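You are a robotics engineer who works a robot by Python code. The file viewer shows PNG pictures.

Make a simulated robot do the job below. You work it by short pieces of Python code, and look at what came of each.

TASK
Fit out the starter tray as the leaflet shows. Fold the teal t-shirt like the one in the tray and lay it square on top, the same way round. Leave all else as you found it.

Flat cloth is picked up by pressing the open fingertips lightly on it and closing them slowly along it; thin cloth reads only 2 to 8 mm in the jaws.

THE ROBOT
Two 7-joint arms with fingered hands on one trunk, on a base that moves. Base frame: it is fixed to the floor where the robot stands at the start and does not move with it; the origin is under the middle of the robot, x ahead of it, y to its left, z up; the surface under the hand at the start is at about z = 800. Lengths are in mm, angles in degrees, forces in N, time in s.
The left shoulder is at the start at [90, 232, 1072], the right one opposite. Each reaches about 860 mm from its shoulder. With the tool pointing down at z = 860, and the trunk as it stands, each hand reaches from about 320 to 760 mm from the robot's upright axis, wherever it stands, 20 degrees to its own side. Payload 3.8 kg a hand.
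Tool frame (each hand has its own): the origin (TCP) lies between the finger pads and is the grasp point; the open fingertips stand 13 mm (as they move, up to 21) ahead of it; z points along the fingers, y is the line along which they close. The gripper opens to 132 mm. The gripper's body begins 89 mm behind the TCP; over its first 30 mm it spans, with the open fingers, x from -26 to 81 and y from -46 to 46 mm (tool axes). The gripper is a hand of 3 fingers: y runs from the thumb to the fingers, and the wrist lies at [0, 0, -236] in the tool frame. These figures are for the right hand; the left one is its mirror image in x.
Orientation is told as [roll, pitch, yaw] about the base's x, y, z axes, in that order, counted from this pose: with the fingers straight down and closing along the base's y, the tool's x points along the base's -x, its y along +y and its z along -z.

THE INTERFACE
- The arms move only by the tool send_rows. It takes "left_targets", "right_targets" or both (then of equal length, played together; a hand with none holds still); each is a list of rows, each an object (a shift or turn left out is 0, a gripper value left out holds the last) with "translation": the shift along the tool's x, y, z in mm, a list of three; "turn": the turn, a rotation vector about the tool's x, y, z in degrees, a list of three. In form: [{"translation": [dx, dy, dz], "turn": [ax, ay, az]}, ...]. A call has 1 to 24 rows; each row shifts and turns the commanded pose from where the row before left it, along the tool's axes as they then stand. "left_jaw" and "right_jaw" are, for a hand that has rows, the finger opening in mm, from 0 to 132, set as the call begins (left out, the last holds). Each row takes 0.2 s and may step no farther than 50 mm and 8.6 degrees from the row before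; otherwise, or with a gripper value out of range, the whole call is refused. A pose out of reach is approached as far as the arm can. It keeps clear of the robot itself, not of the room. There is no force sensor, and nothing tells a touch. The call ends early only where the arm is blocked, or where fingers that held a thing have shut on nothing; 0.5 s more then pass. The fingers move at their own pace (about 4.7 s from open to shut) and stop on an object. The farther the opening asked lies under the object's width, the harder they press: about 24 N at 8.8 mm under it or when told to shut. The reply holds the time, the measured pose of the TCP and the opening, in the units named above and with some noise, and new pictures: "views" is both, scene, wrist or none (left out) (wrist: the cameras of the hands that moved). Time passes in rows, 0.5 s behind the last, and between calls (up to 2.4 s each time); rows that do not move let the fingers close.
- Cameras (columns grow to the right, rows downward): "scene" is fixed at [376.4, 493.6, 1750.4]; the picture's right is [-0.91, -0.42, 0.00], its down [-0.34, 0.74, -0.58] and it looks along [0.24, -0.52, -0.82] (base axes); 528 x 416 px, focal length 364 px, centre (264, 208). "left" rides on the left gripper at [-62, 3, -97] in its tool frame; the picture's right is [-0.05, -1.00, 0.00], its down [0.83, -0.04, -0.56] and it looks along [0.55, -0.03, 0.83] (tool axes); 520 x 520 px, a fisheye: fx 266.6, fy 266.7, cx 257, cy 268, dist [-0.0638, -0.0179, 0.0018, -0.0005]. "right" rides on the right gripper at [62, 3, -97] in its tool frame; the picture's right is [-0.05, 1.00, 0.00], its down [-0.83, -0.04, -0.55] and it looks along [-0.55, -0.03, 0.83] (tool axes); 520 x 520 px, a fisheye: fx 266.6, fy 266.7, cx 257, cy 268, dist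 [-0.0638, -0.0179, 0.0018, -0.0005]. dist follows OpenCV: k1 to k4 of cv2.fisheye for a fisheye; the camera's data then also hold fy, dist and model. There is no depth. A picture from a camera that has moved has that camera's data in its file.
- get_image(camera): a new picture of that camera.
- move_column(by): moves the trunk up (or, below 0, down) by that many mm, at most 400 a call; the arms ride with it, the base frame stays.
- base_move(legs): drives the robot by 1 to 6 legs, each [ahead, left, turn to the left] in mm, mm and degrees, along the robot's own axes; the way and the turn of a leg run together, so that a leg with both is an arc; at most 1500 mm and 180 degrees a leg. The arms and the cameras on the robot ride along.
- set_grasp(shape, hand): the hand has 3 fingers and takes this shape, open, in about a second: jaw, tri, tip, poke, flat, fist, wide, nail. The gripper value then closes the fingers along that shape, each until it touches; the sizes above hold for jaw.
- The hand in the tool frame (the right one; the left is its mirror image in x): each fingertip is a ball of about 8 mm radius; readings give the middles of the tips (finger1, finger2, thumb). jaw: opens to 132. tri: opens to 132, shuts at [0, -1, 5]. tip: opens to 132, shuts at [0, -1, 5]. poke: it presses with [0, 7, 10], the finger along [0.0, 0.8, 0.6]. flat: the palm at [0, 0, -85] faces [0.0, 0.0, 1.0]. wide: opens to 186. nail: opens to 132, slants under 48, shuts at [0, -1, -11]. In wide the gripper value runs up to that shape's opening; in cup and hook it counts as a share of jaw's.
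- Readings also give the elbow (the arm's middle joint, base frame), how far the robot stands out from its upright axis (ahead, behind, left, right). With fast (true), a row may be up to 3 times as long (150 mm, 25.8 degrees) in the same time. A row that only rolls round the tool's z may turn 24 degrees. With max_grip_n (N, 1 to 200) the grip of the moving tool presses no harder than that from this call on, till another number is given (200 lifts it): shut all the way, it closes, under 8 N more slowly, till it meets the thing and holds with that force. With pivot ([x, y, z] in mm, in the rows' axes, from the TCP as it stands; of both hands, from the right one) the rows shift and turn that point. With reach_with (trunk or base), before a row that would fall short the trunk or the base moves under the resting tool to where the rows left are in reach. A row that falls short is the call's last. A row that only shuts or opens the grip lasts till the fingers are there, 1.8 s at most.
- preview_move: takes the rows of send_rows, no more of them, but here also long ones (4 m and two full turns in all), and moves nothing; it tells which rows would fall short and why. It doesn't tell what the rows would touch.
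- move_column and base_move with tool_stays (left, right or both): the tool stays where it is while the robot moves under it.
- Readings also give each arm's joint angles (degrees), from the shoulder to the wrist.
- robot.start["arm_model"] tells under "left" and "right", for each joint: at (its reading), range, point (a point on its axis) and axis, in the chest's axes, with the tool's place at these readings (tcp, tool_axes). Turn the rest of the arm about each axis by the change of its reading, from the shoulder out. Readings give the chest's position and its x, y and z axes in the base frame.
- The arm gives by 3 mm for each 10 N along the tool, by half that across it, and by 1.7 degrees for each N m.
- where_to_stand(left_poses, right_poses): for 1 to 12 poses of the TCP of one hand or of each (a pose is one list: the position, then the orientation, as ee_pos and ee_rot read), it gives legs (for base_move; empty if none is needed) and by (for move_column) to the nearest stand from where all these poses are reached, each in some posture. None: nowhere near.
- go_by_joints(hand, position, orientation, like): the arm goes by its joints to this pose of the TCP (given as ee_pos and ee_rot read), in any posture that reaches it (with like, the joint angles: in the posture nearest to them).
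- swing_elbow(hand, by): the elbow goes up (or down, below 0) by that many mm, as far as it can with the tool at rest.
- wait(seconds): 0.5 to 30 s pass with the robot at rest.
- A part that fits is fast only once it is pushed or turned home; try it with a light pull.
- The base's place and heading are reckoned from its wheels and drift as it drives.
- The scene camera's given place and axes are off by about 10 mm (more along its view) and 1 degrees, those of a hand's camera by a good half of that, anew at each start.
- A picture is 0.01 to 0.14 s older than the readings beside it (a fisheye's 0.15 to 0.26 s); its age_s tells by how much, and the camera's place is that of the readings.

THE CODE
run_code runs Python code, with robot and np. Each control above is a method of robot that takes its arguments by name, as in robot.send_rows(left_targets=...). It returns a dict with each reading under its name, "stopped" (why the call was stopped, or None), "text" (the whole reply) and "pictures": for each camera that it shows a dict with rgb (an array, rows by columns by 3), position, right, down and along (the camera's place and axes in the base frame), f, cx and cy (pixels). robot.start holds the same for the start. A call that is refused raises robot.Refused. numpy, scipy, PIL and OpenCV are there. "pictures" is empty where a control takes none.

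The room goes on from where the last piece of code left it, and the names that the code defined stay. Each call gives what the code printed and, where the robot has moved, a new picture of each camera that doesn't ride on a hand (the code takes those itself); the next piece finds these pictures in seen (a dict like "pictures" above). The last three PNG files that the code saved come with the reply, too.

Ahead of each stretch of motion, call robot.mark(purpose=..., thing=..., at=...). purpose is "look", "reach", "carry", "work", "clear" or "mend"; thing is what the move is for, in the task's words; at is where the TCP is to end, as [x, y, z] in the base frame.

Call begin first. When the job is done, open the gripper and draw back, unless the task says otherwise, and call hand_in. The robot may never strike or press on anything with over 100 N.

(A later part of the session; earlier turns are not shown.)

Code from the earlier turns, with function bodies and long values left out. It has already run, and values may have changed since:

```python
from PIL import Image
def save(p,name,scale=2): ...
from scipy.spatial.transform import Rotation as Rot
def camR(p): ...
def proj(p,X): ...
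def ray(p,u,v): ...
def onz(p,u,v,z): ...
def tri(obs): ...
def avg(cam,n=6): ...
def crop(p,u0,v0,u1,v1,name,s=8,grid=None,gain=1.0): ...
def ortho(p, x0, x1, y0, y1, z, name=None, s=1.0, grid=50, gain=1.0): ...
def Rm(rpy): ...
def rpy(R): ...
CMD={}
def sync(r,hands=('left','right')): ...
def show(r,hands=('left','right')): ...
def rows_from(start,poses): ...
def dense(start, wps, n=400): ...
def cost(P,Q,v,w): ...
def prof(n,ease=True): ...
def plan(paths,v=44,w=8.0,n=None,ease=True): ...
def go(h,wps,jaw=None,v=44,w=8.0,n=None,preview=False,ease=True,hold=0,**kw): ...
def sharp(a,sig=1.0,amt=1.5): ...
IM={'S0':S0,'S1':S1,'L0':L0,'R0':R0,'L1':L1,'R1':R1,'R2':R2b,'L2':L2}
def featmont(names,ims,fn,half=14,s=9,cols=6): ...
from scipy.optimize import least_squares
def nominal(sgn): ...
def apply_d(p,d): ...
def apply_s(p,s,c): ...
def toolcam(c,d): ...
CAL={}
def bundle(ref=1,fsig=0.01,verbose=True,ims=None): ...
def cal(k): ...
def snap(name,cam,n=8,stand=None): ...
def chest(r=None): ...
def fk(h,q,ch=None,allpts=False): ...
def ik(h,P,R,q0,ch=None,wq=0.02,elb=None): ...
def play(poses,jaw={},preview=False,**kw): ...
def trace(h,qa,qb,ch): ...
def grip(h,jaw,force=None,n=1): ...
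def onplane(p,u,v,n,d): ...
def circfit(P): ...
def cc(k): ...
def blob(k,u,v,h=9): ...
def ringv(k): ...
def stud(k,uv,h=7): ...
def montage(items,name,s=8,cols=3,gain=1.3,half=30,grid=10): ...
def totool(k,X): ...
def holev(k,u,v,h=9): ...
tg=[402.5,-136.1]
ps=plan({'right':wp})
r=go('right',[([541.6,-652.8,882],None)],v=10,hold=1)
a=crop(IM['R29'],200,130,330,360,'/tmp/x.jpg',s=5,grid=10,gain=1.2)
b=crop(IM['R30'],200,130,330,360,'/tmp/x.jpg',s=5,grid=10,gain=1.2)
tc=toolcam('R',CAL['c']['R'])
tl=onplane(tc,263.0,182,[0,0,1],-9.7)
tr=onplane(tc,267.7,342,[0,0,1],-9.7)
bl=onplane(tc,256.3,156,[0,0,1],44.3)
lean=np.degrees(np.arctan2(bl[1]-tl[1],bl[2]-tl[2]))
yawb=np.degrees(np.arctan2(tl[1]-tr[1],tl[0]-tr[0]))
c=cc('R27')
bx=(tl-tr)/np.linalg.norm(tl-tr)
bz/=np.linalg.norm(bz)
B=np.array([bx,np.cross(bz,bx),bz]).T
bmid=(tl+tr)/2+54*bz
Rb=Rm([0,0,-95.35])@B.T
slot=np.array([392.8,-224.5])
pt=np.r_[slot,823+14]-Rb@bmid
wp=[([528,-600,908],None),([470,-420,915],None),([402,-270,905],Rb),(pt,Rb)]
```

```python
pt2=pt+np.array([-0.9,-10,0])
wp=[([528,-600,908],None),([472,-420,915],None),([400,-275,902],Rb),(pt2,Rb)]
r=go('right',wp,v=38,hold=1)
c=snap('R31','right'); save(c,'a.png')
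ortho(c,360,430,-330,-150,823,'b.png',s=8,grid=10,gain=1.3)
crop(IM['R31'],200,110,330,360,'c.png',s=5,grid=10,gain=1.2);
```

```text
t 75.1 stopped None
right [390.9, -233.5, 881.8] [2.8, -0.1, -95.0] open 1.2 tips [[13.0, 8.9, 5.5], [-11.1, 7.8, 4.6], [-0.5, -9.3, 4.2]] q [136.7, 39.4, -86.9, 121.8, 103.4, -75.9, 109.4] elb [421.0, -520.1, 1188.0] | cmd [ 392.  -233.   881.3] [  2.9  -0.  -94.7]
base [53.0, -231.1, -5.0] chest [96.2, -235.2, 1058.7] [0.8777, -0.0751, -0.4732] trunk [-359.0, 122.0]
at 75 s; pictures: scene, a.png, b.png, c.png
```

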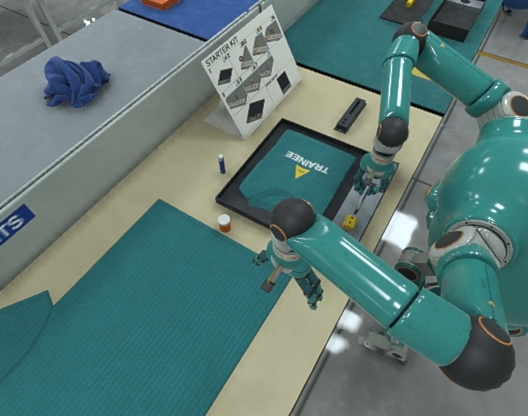

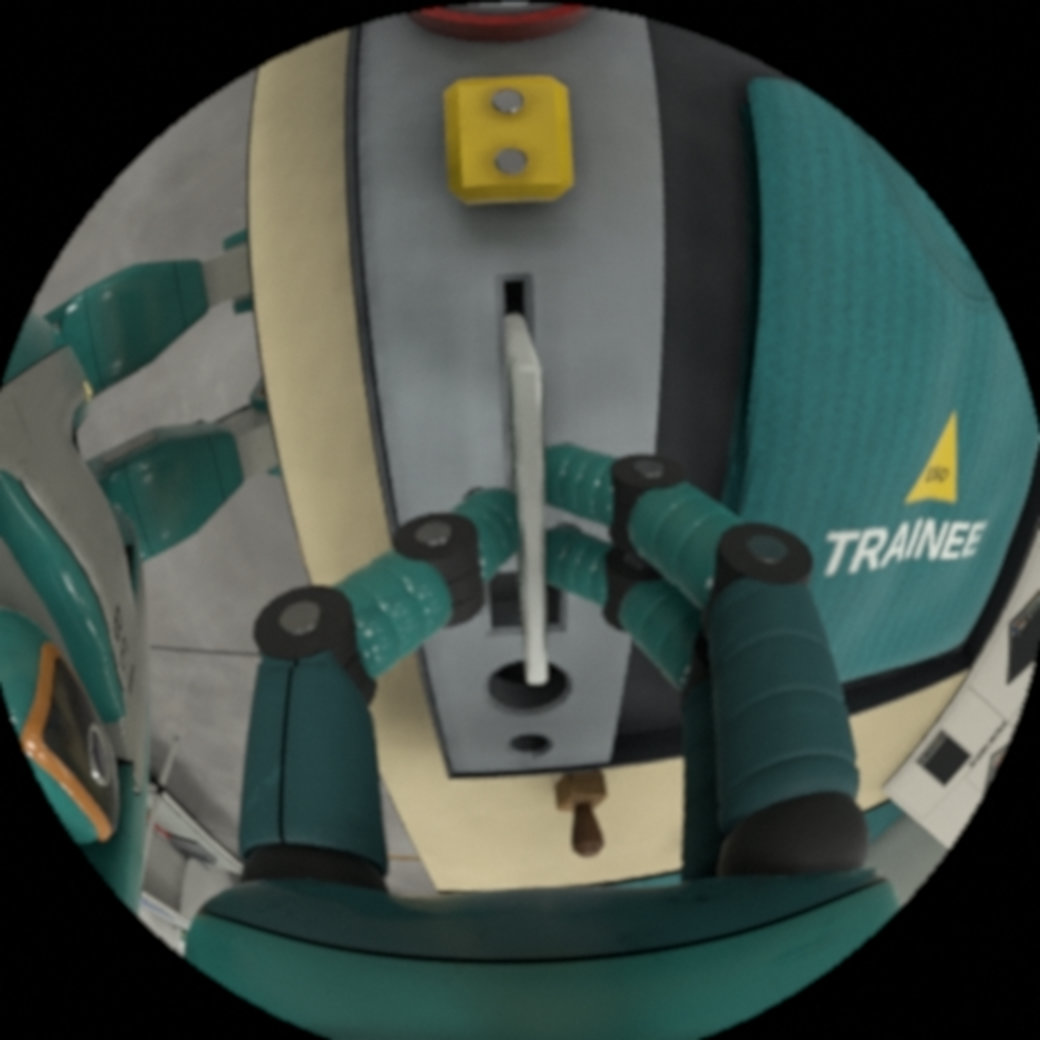

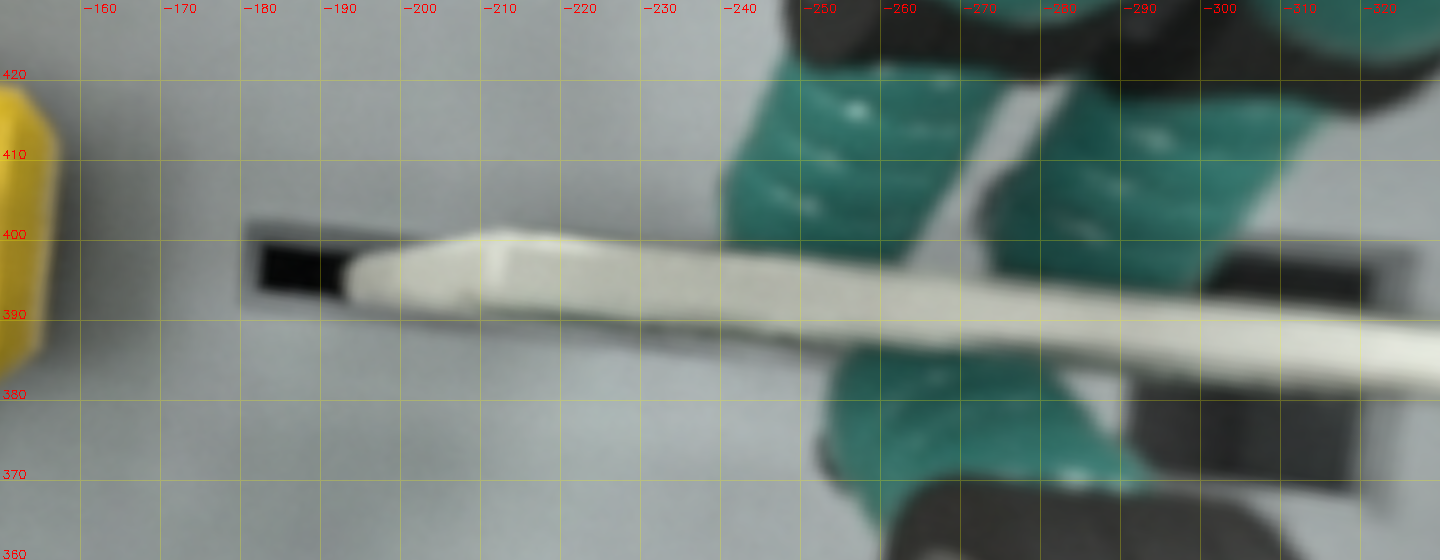

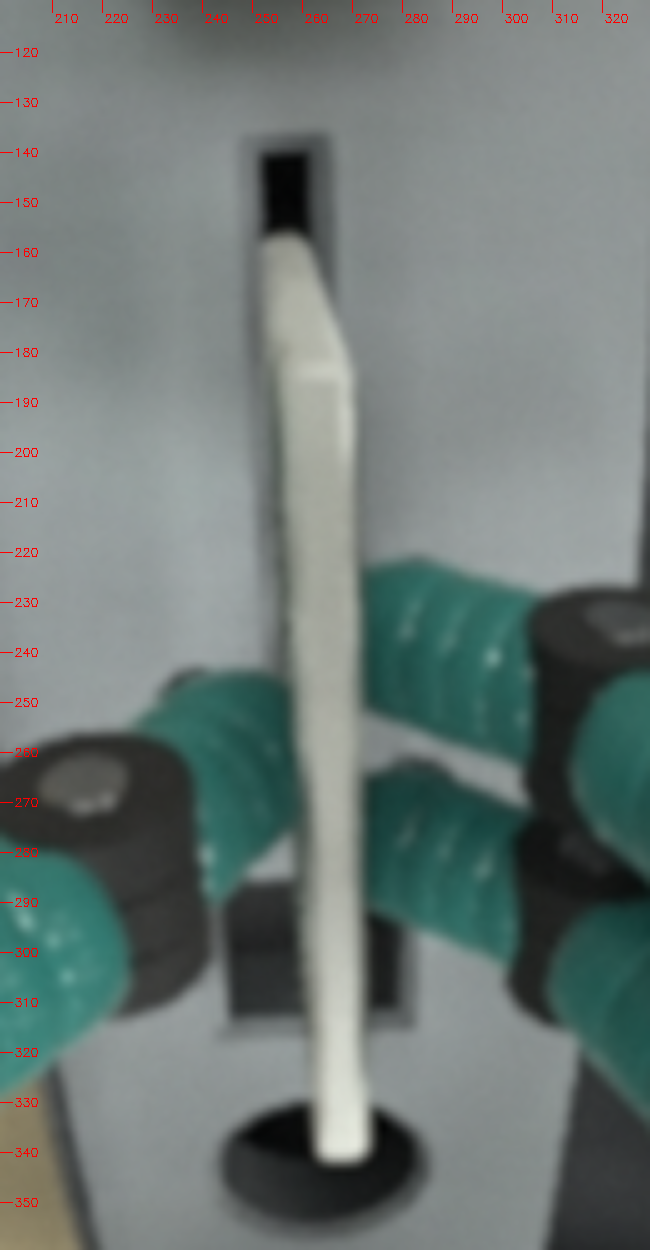

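```python
k='R31'; c=cc(k)
blw=IM[k]['tcp']+IM[k]['R']@bl; print(blw)
e=onz(c,257.0,136.6,823); print('outer end',e, onz(c,256.8,140,823))
dirn=np.array([np.sin(np.radians(5.35)),np.cos(np.radians(5.35))])
sh=(e[:2]-3.1*dirn)-blw[:2]; print(sh)
tg=CMD['right'][0][:2]+sh
r=go('right',[([*tg,874],None),([*tg,864],None),([*tg,853],None)],v=6,hold=1)
c=snap('R32','right')
a=crop(IM['R31'],200,110,330,360,'/tmp/x.jpg',s=5,grid=10,gain=1.2); b=crop(IM['R32'],200,110,330,360,'/tmp/x.jpg',s=5,grid=10,gain=1.2); Image.fromarray(np.hstack([a,b])).save('a.png')
```

```text
[ 395.11741151 -189.91636269  837.39026134]
outer end [ 397.36792807 -180.35397382  823.        ] [ 396.93542193 -182.55192524  823.        ]
[1.96147415 6.47589337]
t 77.1 stopped None
right [393.6, -224.7, 854.7] [2.9, 0.1, -94.9] open 1.2 tips [[13.0, 8.9, 5.5], [-11.1, 7.8, 4.6], [0.0, -8.3, 3.2]] q [134.3, 36.8, -89.0, 120.8, 99.3, -74.1, 110.7] elb [428.0, -508.9, 1170.9] | cmd [ 394.  -226.5  853. ] [  2.9  -0.  -94.7]
base [53.0, -231.1, -5.0] chest [96.2, -234.7, 1058.7] [0.8777, -0.0753, -0.4732] trunk [-359.0, 122.0]
at 77 s; pictures: scene, a.png
```

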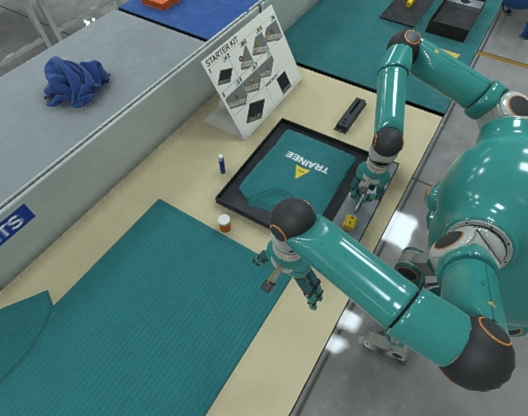

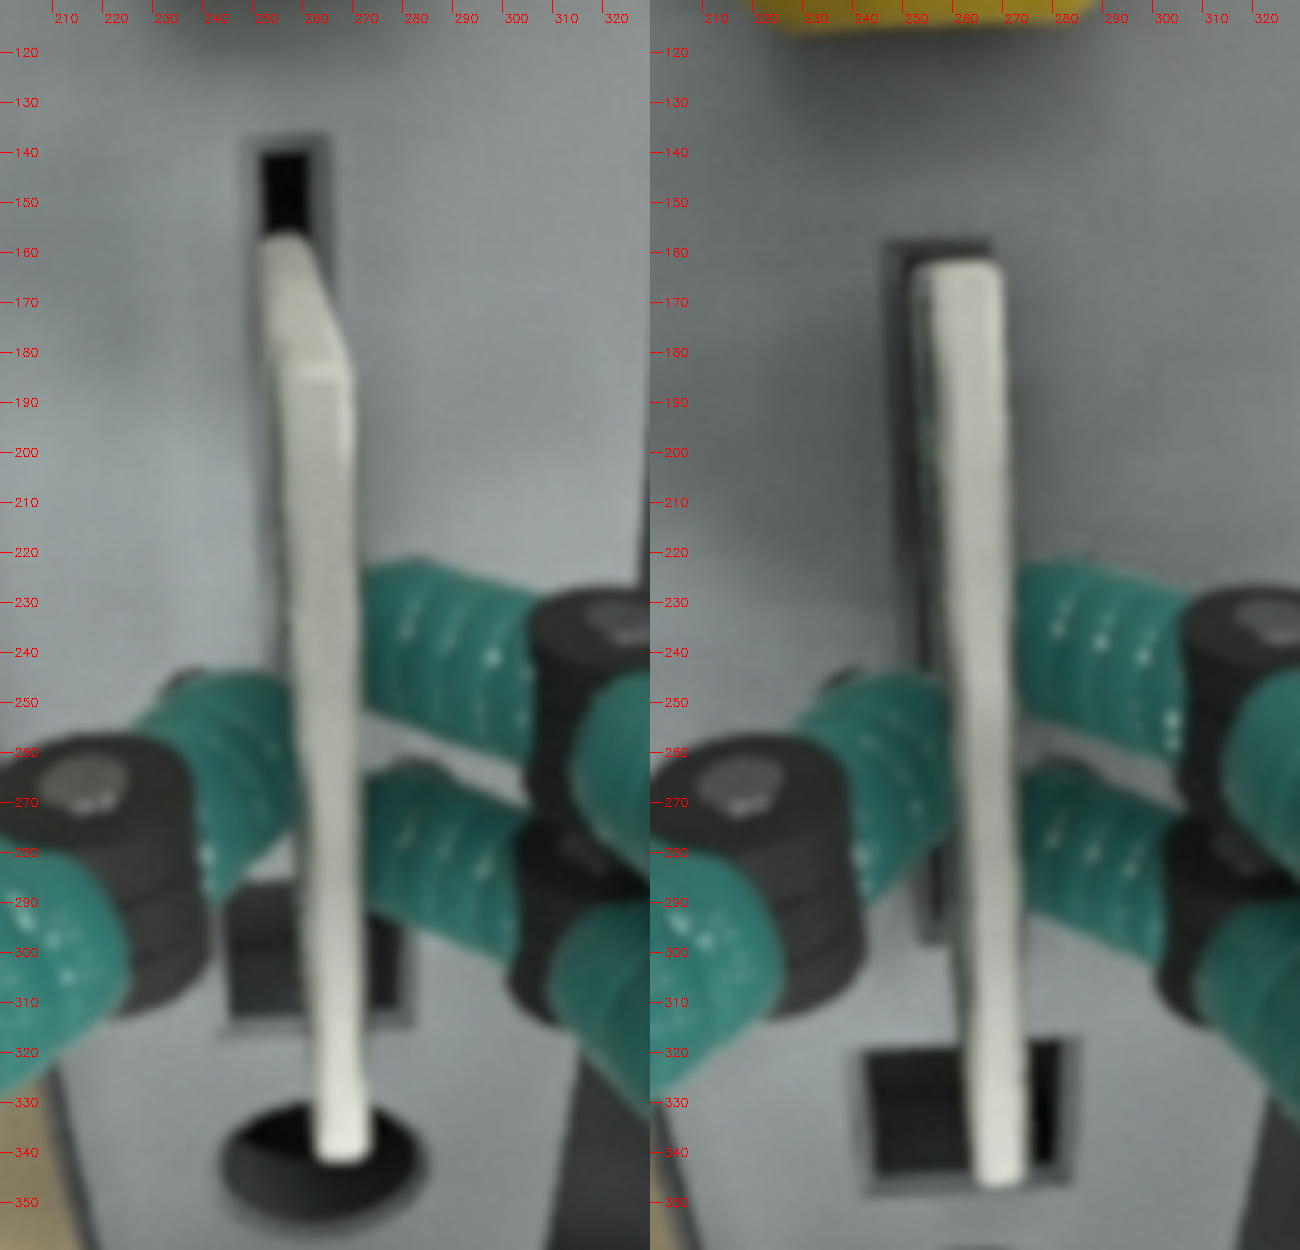

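```python
k='R32'; c=cc(k)
print('outer ends',onz(c,258,157.2,823),onz(c,263,298.8,823), 'inner far',onz(c,263,294,823))
S3=avg('scene',10); IM['S3']=S3
crop(S3,335,170,395,235,'a.png',s=14,grid=10,gain=1.3)
L3=avg('left',12); IM['L3']=L3
crop(L3,205,340,285,420,'b.png',s=12,grid=10,gain=1.3)
for th in (0,4,8,12,16,20):
    t=np.radians(th); Rr=np.array([[np.cos(t),-np.sin(t)],[np.sin(t),np.cos(t)]])
    def corners(d):
        piv=np.array([0,5.]); P=np.array([[42.4,-9.7],[-45.5,-9.7],[42.4,44.3],[-44.5,44.3]])
        Q=(P-piv)@Rr.T+piv+d; return np.c_[Q[:,0],[0.5,0.5,-1.8,-1.8],Q[:,1]]
    s=least_squares(lambda d: proj(tc,corners(d)[:2])[:,1]-[161.5,347],[0,0]); W=IM[k]['tcp']+corners(s.x)@IM[k]['R'].T
    print(th,s.x.round(1),W[2:].round(1).tolist())
```

```text
outer ends [ 397.87282508 -180.20558255  823.        ] [ 388.42281528 -273.32527812  823.        ] inner far [ 388.94666275 -269.15951474  823.        ]
0 [ 10.3 -12.1] [[397.9, -172.1, 822.6], [390.5, -258.7, 822.4]]
4 [ 8.1 -8.1] [[397.9, -177.2, 815.7], [390.1, -263.5, 821.6]]
8 [ 6.2 -4.6] [[397.7, -182.1, 809.5], [389.8, -267.8, 821.4]]
12 [ 4.5 -1.6] [[397.6, -187.0, 804.1], [389.4, -271.6, 822.0]]
16 [3.2 0.9] [[397.4, -191.7, 799.4], [389.1, -274.8, 823.1]]
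20 [2.2 2.8] [[397.2, -196.2, 795.5], [388.8, -277.5, 825.0]]
at 77 s; pictures: a.png, b.png
```

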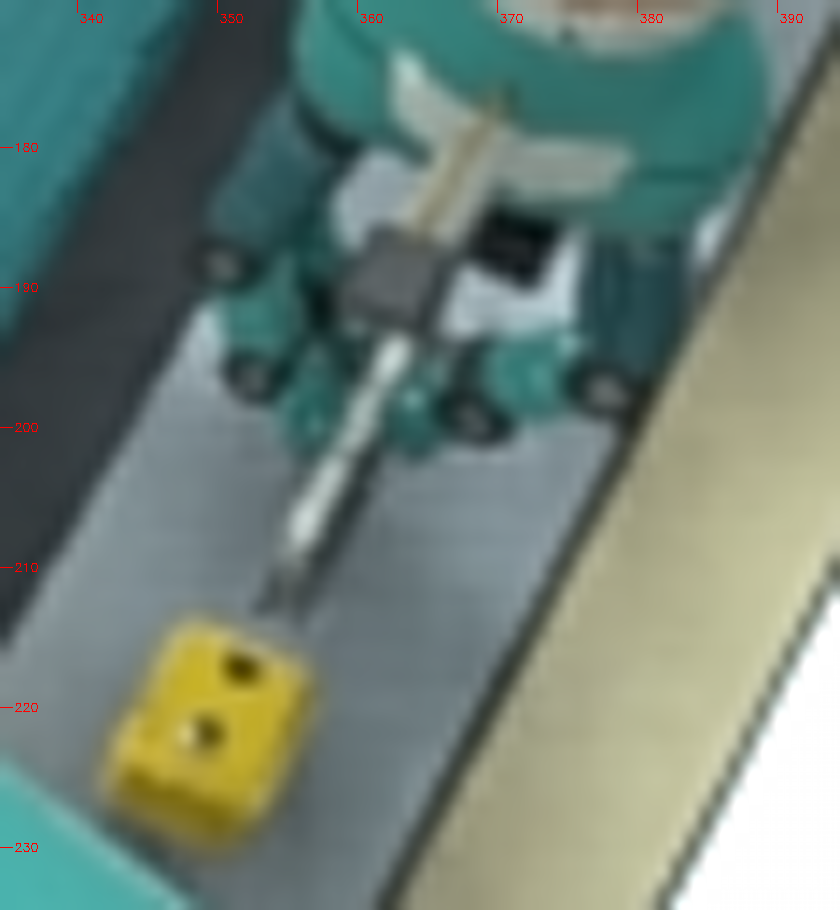

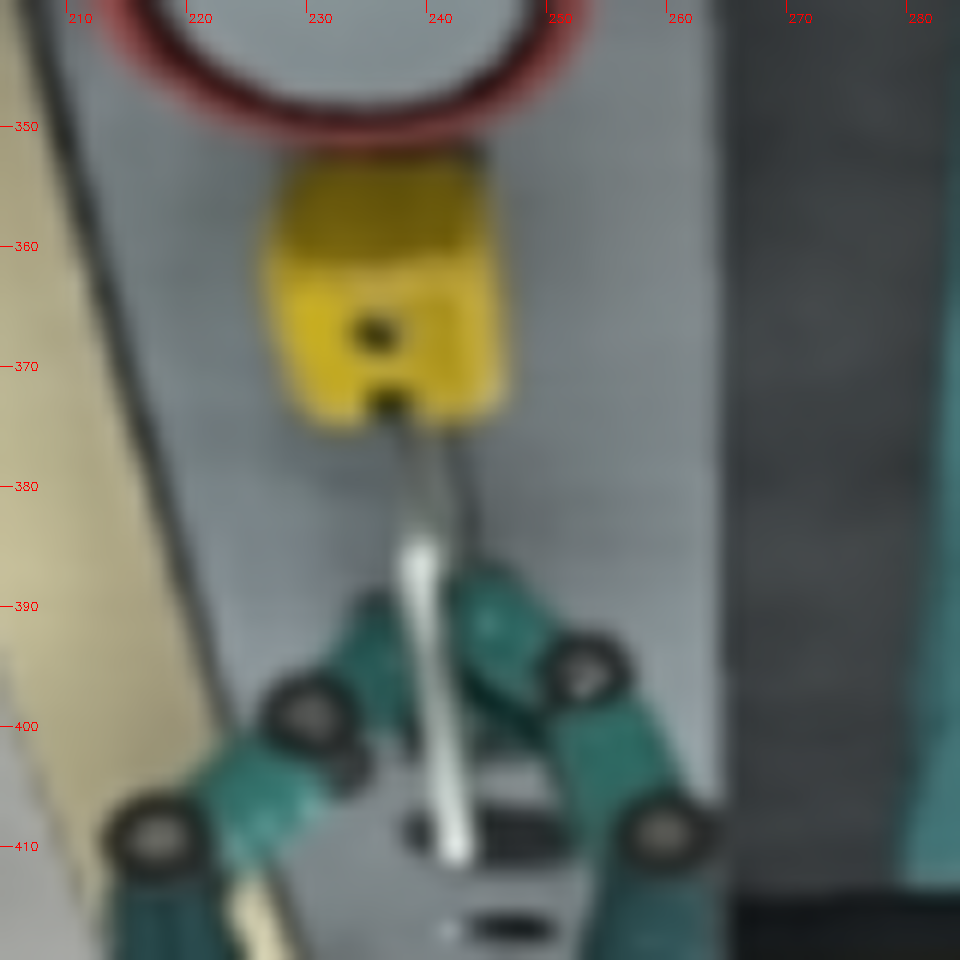

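```python
cl=cc('L3'); c31=cc('R31')
ref={'stud1':(onz(c31,254,50.8,851.3),(235.7,367.2)),'stud2':(onz(c31,255.6,80.4,851.3),(236.8,373.3)),'small':(onz(cc('R31'),265.3,371.5,823),(247,416.7)),'big':(onz(cc('R31'),265,342.5,823),(245.6,409))}
for n,(X,uv) in ref.items(): print(n,X.round(1),(np.array(uv)-proj(cl,X)).round(1))
duv=np.mean([np.array(uv)-proj(cl,X) for X,uv in ref.values()],0)
for th in (8,10,12,14):
    t=np.radians(th); Rr=np.array([[np.cos(t),-np.sin(t)],[np.sin(t),np.cos(t)]])
    s=least_squares(lambda d: proj(tc,corners(d)[:2])[:,1]-[161.5,347],[0,0]); W=IM['R32']['tcp']+corners(s.x)@IM['R32']['R'].T
    print(th,(proj(cl,W[:2])+duv).round(1).tolist(),'obs 384.3 411.8',W.round(1).tolist())
```

```text
stud1 [ 402.  -127.5  851.3] [-3.2 -1.1]
stud2 [ 400.2 -146.3  851.3] [-3.  -0.9]
small [ 374.  -411.6  823. ] [-1.2 -0.8]
big [ 379.7 -360.7  823. ] [-1.8 -1. ]
8 [[238.9, 386.5], [242.2, 410.9]] obs 384.3 411.8 [[398.0, -174.7, 863.0], [389.9, -261.4, 875.1], [397.7, -182.1, 809.5], [389.8, -267.8, 821.4]]
10 [[239.0, 385.3], [242.2, 410.9]] obs 384.3 411.8 [[398.1, -175.3, 859.9], [389.9, -261.5, 875.0], [397.7, -184.6, 806.7], [389.6, -269.8, 821.6]]
12 [[239.2, 384.1], [242.2, 410.9]] obs 384.3 411.8 [[398.2, -175.8, 856.9], [389.9, -261.5, 875.0], [397.6, -187.0, 804.1], [389.4, -271.6, 822.0]]
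14 [[239.3, 383.0], [242.2, 410.9]] obs 384.3 411.8 [[398.3, -176.4, 854.1], [389.9, -261.3, 875.2], [397.5, -189.3, 801.6], [389.3, -273.3, 822.5]]
at 77 s; pictures: none, as the robot has not moved
```

```python
def badge_pose(th,vn,vf):
    t=np.radians(th); Rr=np.array([[np.cos(t),-np.sin(t)],[np.sin(t),np.cos(t)]])
    def corners(d):
        piv=np.array([0,5.]); P=np.array([[42.4,-9.7],[-45.5,-9.7],[42.4,44.3],[-45.5,44.3]])
        Q=(P-piv)@Rr.T+piv+d; return np.c_[Q[:,0],[1.0,0.3,-1.8,-2.5],Q[:,1]]
    s=least_squares(lambda d: proj(tc,corners(d)[:2])[:,1]-[vn,vf],[0,0]); return corners(s.x)
def bframe(Cn):
    bx=Cn[0]-Cn[1]; bx/=np.linalg.norm(bx); bz=Cn[2]-Cn[0]; bz-=bx*(bz@bx); bz/=np.linalg.norm(bz)
    return np.array([bx,np.cross(bz,bx),bz]).T,(Cn[2]+Cn[3])/2
Cn=badge_pose(11.5,161.5,347); B,bmid=bframe(Cn)
slot=np.array([393.15,-226.75])
Rb=Rm([0,0,-95.6])@B.T; pt=np.r_[slot,829]-Rb@bmid; print(rpy(Rb),pt)
robot.mark(purpose='mend',thing='badge, levelled over the slot',at=[float(v) for v in pt])
go('right',[(pt,Rb)],n=5,preview=True)
r=go('right',[(pt,Rb)],n=5,hold=1,max_grip_n=24)
c=snap('R33','right')
a=crop(IM['R32'],200,110,330,380,'/tmp/x.jpg',s=5,grid=10,gain=1.2); b=crop(IM['R33'],200,110,330,380,'/tmp/x.jpg',s=5,grid=10,gain=1.2); Image.fromarray(np.hstack([a,b])).save('a.png')
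L4=avg('left',12); IM['L4']=L4
crop(L4,205,350,285,430,'b.png',s=12,grid=10,gain=1.3);
```

```text
[  3.02848521  11.46073897 -94.54082839] [ 392.82436701 -230.39547411  870.47493654]
5 rows: every row is in reach
t 78.4 stopped None
right [392.6, -230.9, 871.4] [3.0, 11.5, -94.8] open 0.6 tips [[12.3, 8.2, 5.9], [-11.1, 7.8, 4.6], [0.0, -8.3, 3.2]] q [131.1, 46.8, -85.4, 129.0, 94.8, -66.9, 111.0] elb [417.1, -566.1, 1165.2] | cmd [ 392.8 -230.4  870.5] [  3.   11.5 -94.5]
base [53.0, -231.1, -5.0] chest [96.2, -235.1, 1058.7] [0.8777, -0.0751, -0.4732] trunk [-359.0, 122.0]
at 78 s; pictures: scene, a.png, b.png
```

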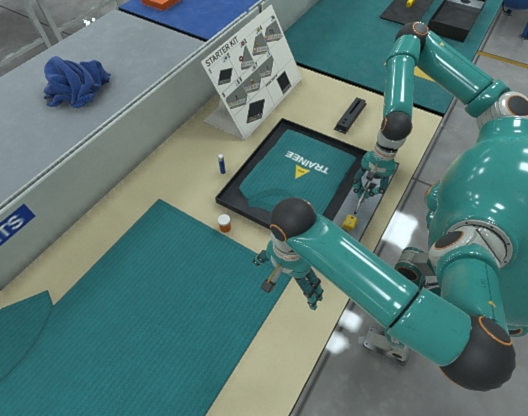

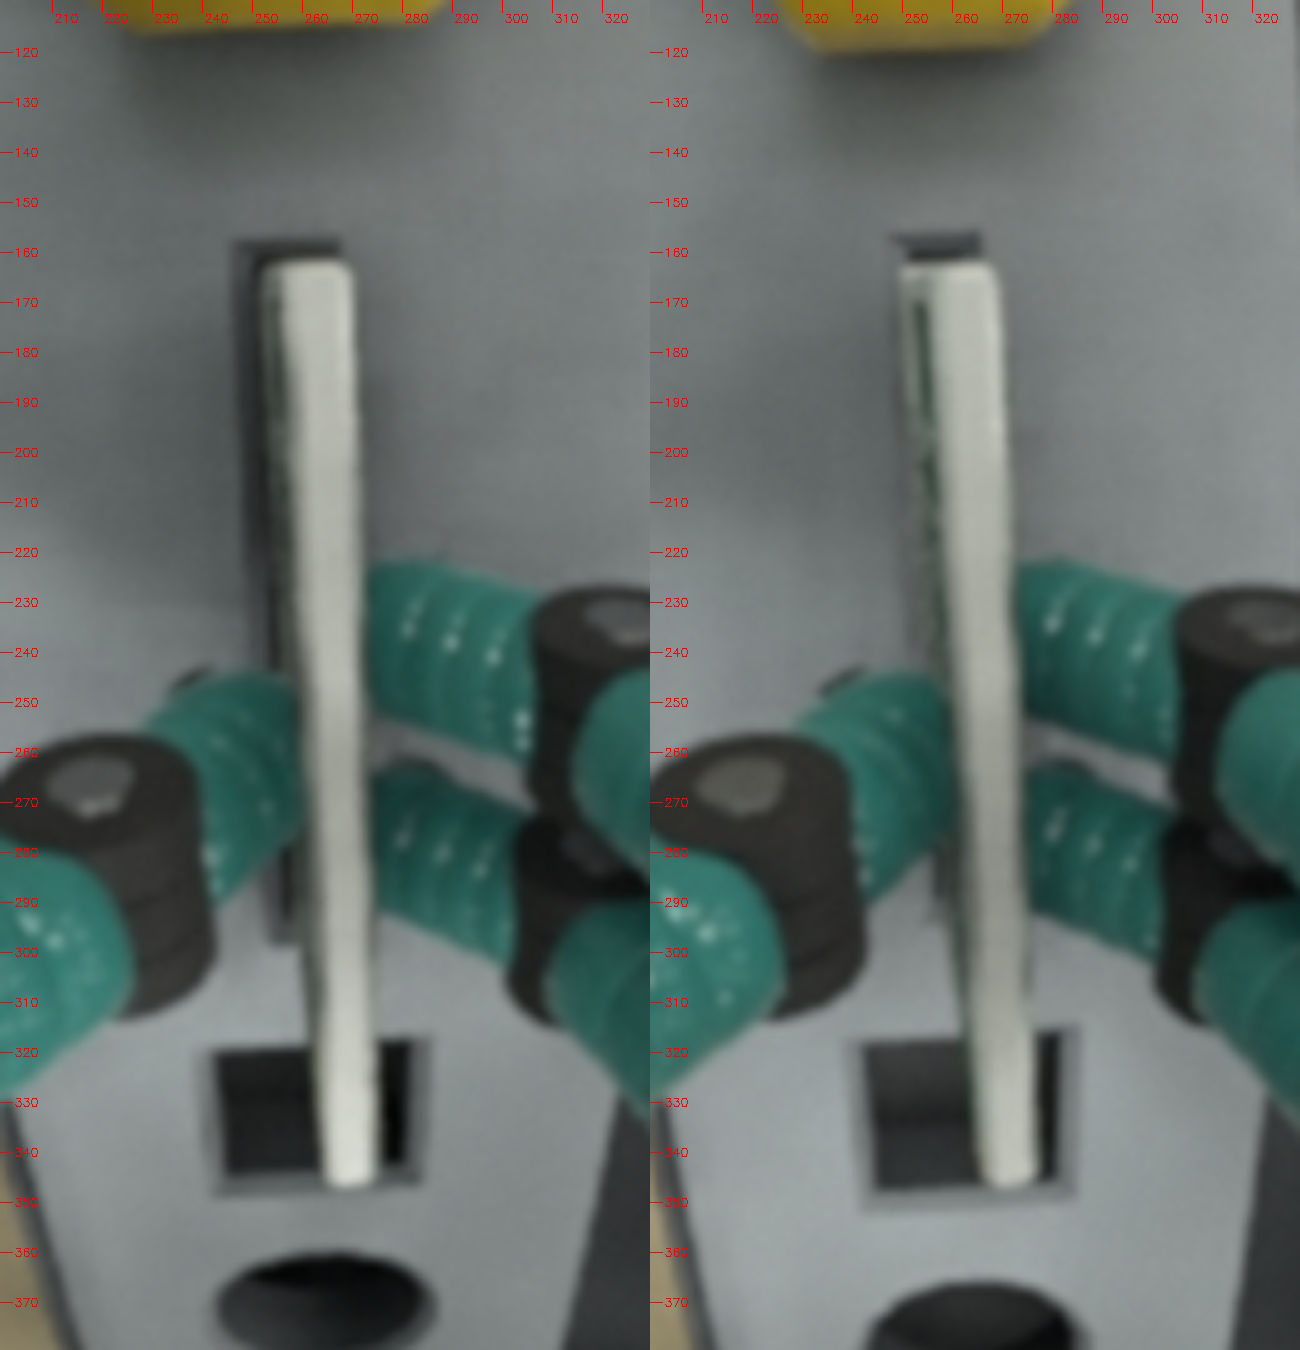

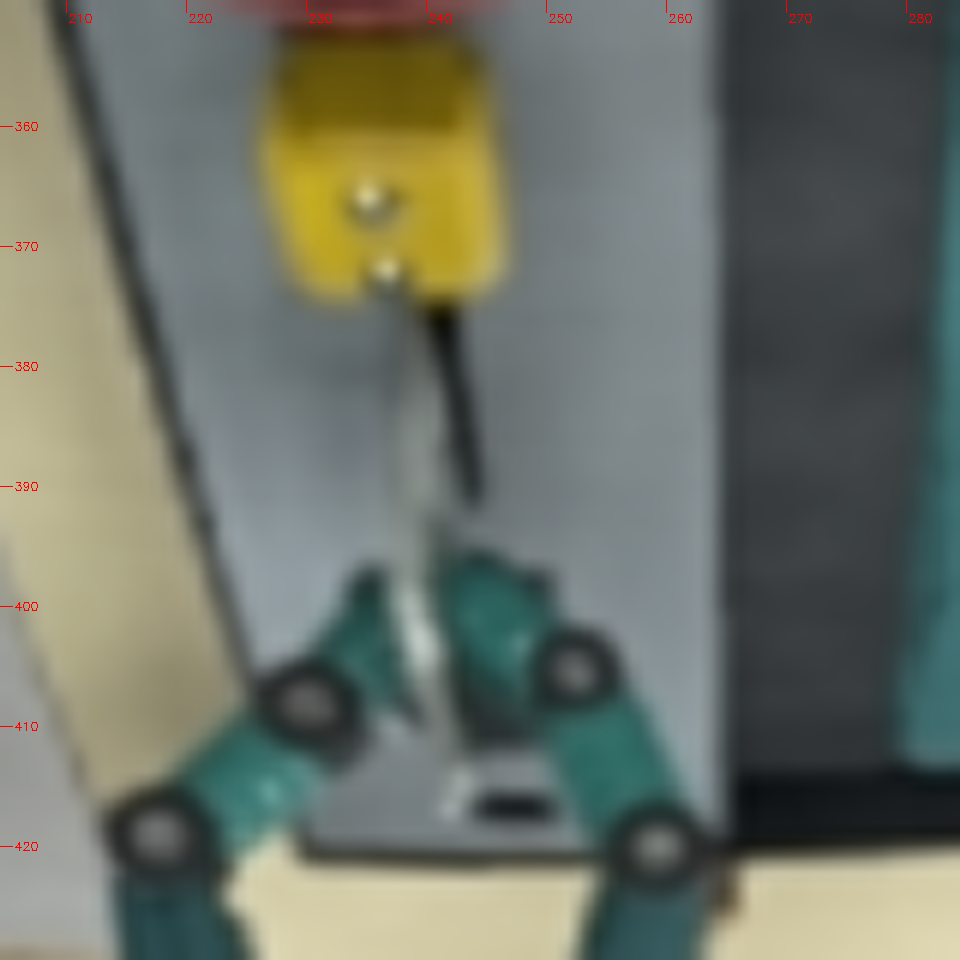

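```python
k='R33'; c=cc(k)
Cn=badge_pose(11.5,162,347)
def fixy(P,u):
    s=least_squares(lambda y: proj(tc,np.array([P[0],y[0],P[2]]))[0]-u,[0.]); return s.x[0]
print(proj(tc,Cn).round(1))
Cn[0,1]=fixy(Cn[0],262.4); Cn[1,1]=fixy(Cn[1],271.2); Cn[2,1]=fixy(Cn[2],254.4); Cn[3,1]=Cn[1,1]+Cn[2,1]-Cn[0,1]
W=IM[k]['tcp']+Cn@IM[k]['R'].T; print(Cn.round(1)); print(W.round(1))
print('L pred',(proj(cc('L4'),W[:3])+duv).round(1))
e1=onz(c,256.9,156.3,823); print('slot outer near',e1,'camera',c['position'])
sq=np.array([onz(c,*uv,823) for uv in [(238.6,317.3),(285.8,314.5),(285,350),(241.7,352.3)]]); print('square',sq.round(1),sq.mean(0))
crop(IM[k],230,140,300,200,'a.png',s=14,grid=5,gain=1.3); crop(IM[k],230,275,300,360,'b.png',s=12,grid=5,gain=1.5);
```

```text
[[261.9 162. ]
 [268.4 347. ]
 [256.8 163.5]
 [262.6 297.1]]
[[ 48.9   1.2  -2.6]
 [-37.2   1.7 -20.2]
 [ 38.2  -3.2  50.3]
 [-48.   -2.7  32.8]]
[[ 397.6 -183.7  883.8]
 [ 389.9 -271.3  883.8]
 [ 396.  -183.6  829.6]
 [ 388.2 -271.1  829.6]]
L pred [[239.2 397.9]
 [242.8 416. ]
 [239.  374.4]]
slot outer near [ 397.83226987 -179.63398149  823.        ] camera [ 390.91064661 -185.14874233  988.97970433]
square [[ 368.1 -289.2  823. ]
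 [ 402.8 -292.8  823. ]
 [ 399.2 -327.3  823. ]
 [ 364.3 -323.3  823. ]] [ 383.57608751 -308.141746    823.        ]
at 78 s; pictures: a.png, b.png
```

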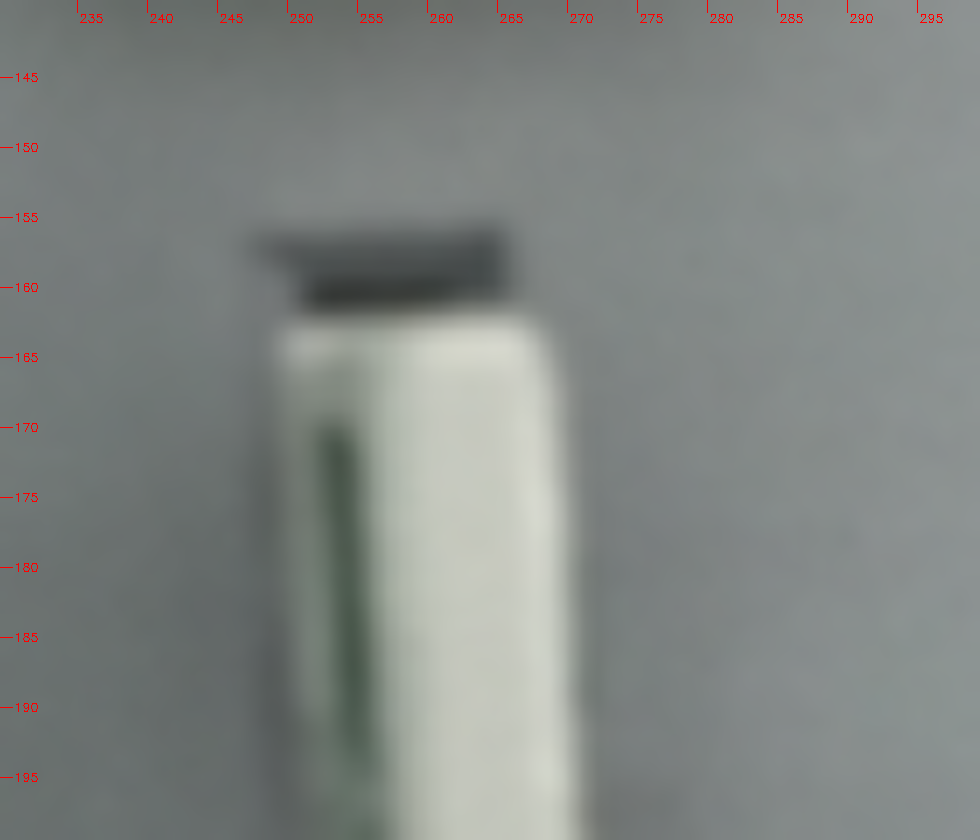

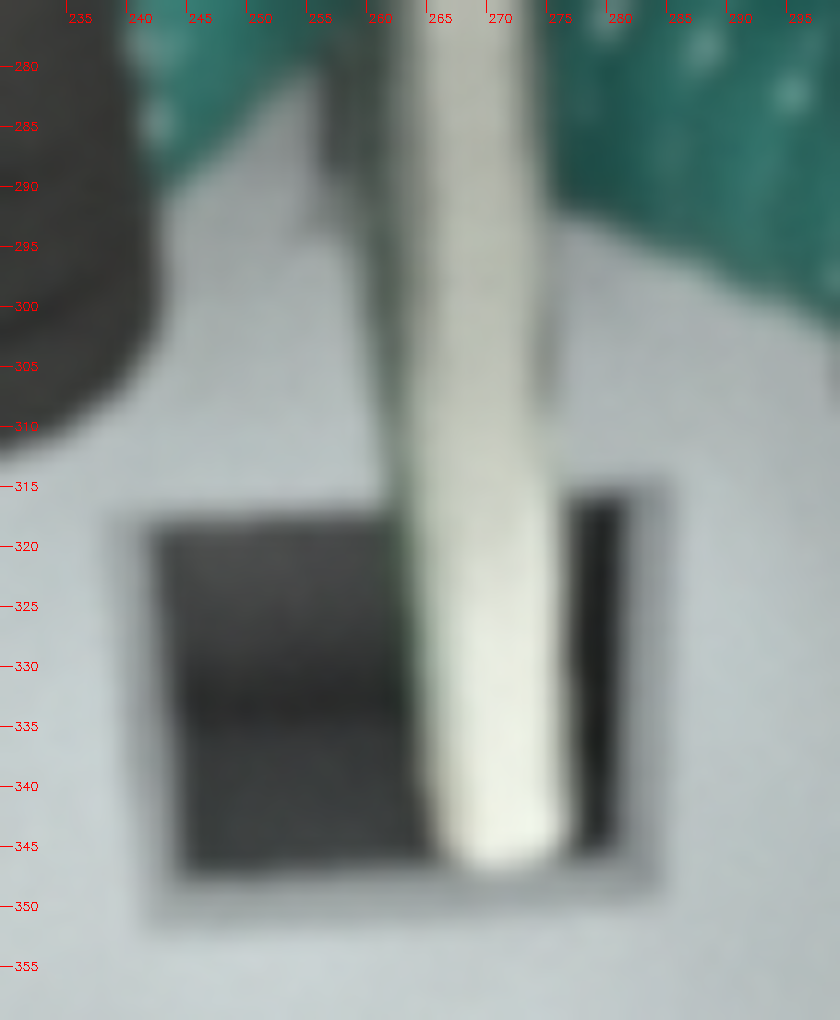

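```python
def corrected(h,k,p,R):
    # command that brings the pose read in picture k to (p,R)
    dR=R@IM[k]['R'].T
    return CMD[h][0]+(p-IM[k]['tcp']), dR@CMD[h][1]
B,bmid=bframe(Cn)
Rb=Rm([0,0,-95.6])@B.T
def bt(z): return corrected('right','R33',np.r_[393.2,-226.1,z]-Rb@bmid,Rb)
wp=[bt(826),bt(820),bt(813)]; wpd=bt(800.5); print(wp[-1][0],rpy(wp[-1][1]))
robot.mark(purpose='carry',thing='badge into the slot of the tray',at=[float(v) for v in wpd[0]])
r=go('right',wp,v=3.6,w=1.5,ease=False,hold=1)
c=snap('R34','right')
a=crop(IM['R33'],200,110,330,380,'/tmp/x.jpg',s=5,grid=10,gain=1.2); b=crop(IM['R34'],200,110,330,380,'/tmp/x.jpg',s=5,grid=10,gain=1.2); Image.fromarray(np.hstack([a,b])).save('a.png')
```

```text
[ 392.63367586 -229.02806696  853.84065437] [  4.80472318  11.44122516 -94.72339977]
t 79.9 stopped None
right [391.8, -231.5, 857.4] [5.0, 11.8, -95.0] open 1.2 tips [[12.1, 8.8, 4.3], [-11.1, 7.8, 4.6], [0.0, -8.3, 3.2]] q [131.3, 45.9, -88.0, 130.7, 90.0, -65.3, 114.9] elb [419.1, -562.1, 1164.2] | cmd [ 392.6 -229.   853.8] [  4.8  11.4 -94.7]
base [53.0, -231.2, -5.0] chest [95.9, -235.7, 1058.2] [0.8776, -0.0749, -0.4734] trunk [-359.0, 122.0]
at 80 s; pictures: scene, a.png
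```

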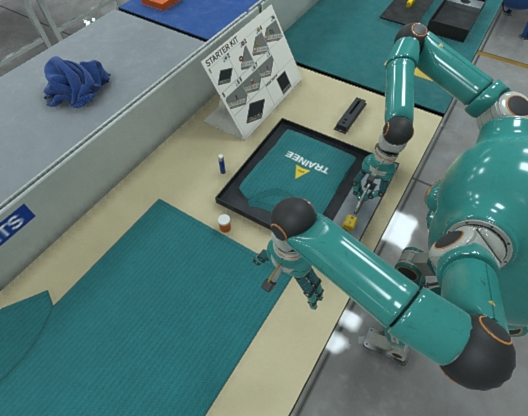

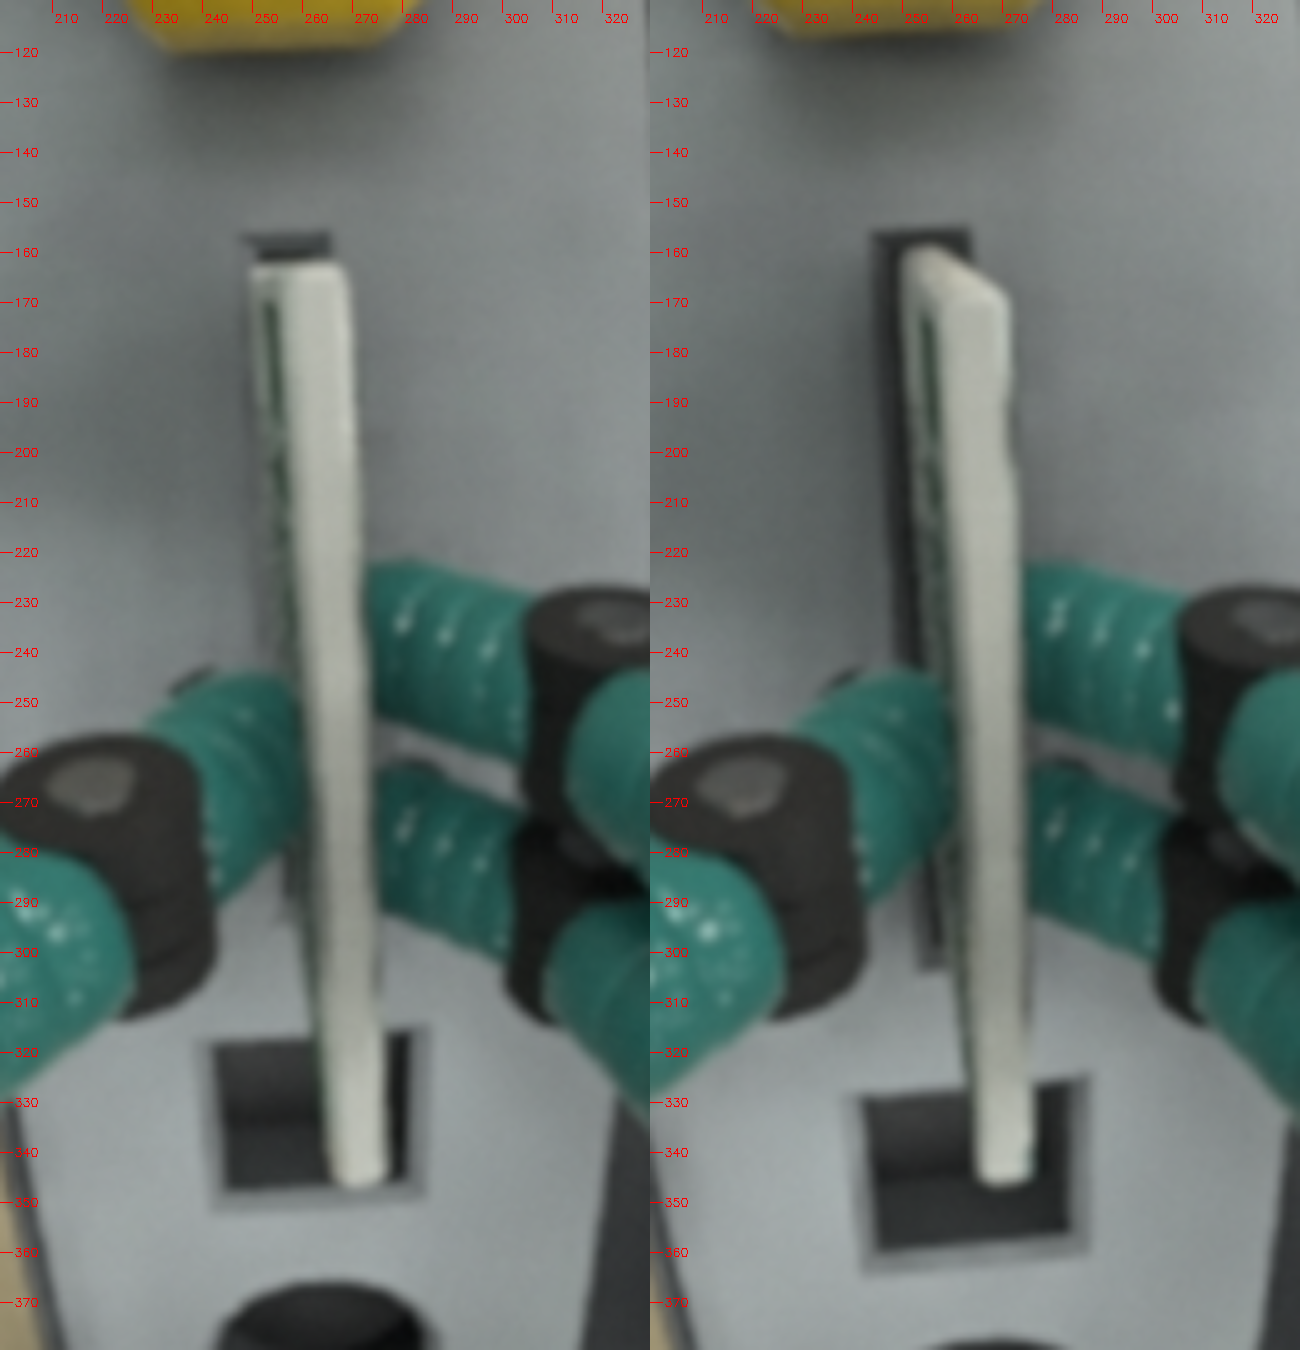

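```python
def badge3(obs,L=87.4,Hh=54):
    # obs: near top, far top, near bottom (u,v)
    def cn(x):
        R=Rot.from_rotvec(x[3:],degrees=True).as_matrix()
        return np.array([[L/2,0,-Hh/2],[-L/2,0,-Hh/2],[L/2,0,Hh/2],[-L/2,0,Hh/2]])@R.T+x[:3]
    s=least_squares(lambda x:(proj(tc,cn(x)[:3])-obs).ravel(),[0,0,17,0,-8,0]); return cn(s.x),s.x
for k,obs in (('R31',[(263.5,182.3),(268,342),(256.6,156.2)]),('R33',[(262.4,162),(271.2,346.7),(254.4,162.8)]),('R34',[(264.7,168.3),(270.4,346.4),(254.6,158.6)])):
    for L in (86,87.4):
        Cn,x=badge3(obs,L); W=IM[k]['tcp']+Cn@IM[k]['R'].T; print(k,L,x.round(1),W.round(1).tolist(),'tilt',np.degrees(np.arcsin((W[0,2]-W[1,2])/L)).round(1))
c=cc('R34'); print('outer',onz(c,253.7,155.2,823),onz(c,262,303.6,823),'inner far',onz(c,262,299.2,820.3))
crop(IM['R34'],230,140,300,200,'a.png',s=14,grid=5,gain=1.5); crop(IM['R34'],230,275,300,360,'b.png',s=12,grid=5,gain=1.5);
ortho(cc('R27'),370,410,-285,-170,823,'c.png',s=13,grid=5,gain=1.3);
```

```text
R31 86 [ 0.9 -0.7 14.   2.9  1.1  0.6] [[395.1, -190.3, 895.5], [386.7, -275.9, 894.0], [395.2, -189.4, 841.5], [386.8, -274.9, 840.0]] tilt 1.0
R31 87.4 [-0.1 -0.7 15.3  2.9  1.2  0.6] [[395.2, -190.6, 894.3], [386.7, -277.6, 892.6], [395.2, -189.6, 840.3], [386.7, -276.5, 838.6]] tilt 1.1
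R33 86 [  2.1  -0.7  12.7   4.6 -10.9   0.1] [[397.4, -183.8, 886.8], [389.9, -269.4, 885.9], [396.0, -183.1, 832.8], [388.4, -268.8, 831.9]] tilt 0.6
R33 87.4 [  1.1  -0.7  14.2   4.6 -10.9   0.1] [[397.5, -183.8, 885.1], [389.9, -270.8, 884.2], [396.0, -183.1, 831.1], [388.3, -270.1, 830.3]] tilt 0.6
R34 86 [ 2.5 -0.7 11.6  4.9 -5.8  0.6] [[396.6, -187.0, 878.0], [387.8, -272.1, 868.9], [397.2, -181.3, 824.3], [388.4, -266.4, 815.2]] tilt 6.1
R34 87.4 [ 1.6 -0.7 13.   4.9 -5.7  0.6] [[396.7, -187.0, 876.5], [387.9, -273.5, 867.2], [397.3, -181.3, 822.8], [388.4, -267.7, 813.5]] tilt 6.1
outer [ 396.52876398 -179.71442436  823.        ] [ 387.1086295  -272.64840697  823.        ] inner far [ 387.60914856 -270.87777408  820.3       ]
at 80 s; pictures: a.png, b.png, c.png
```

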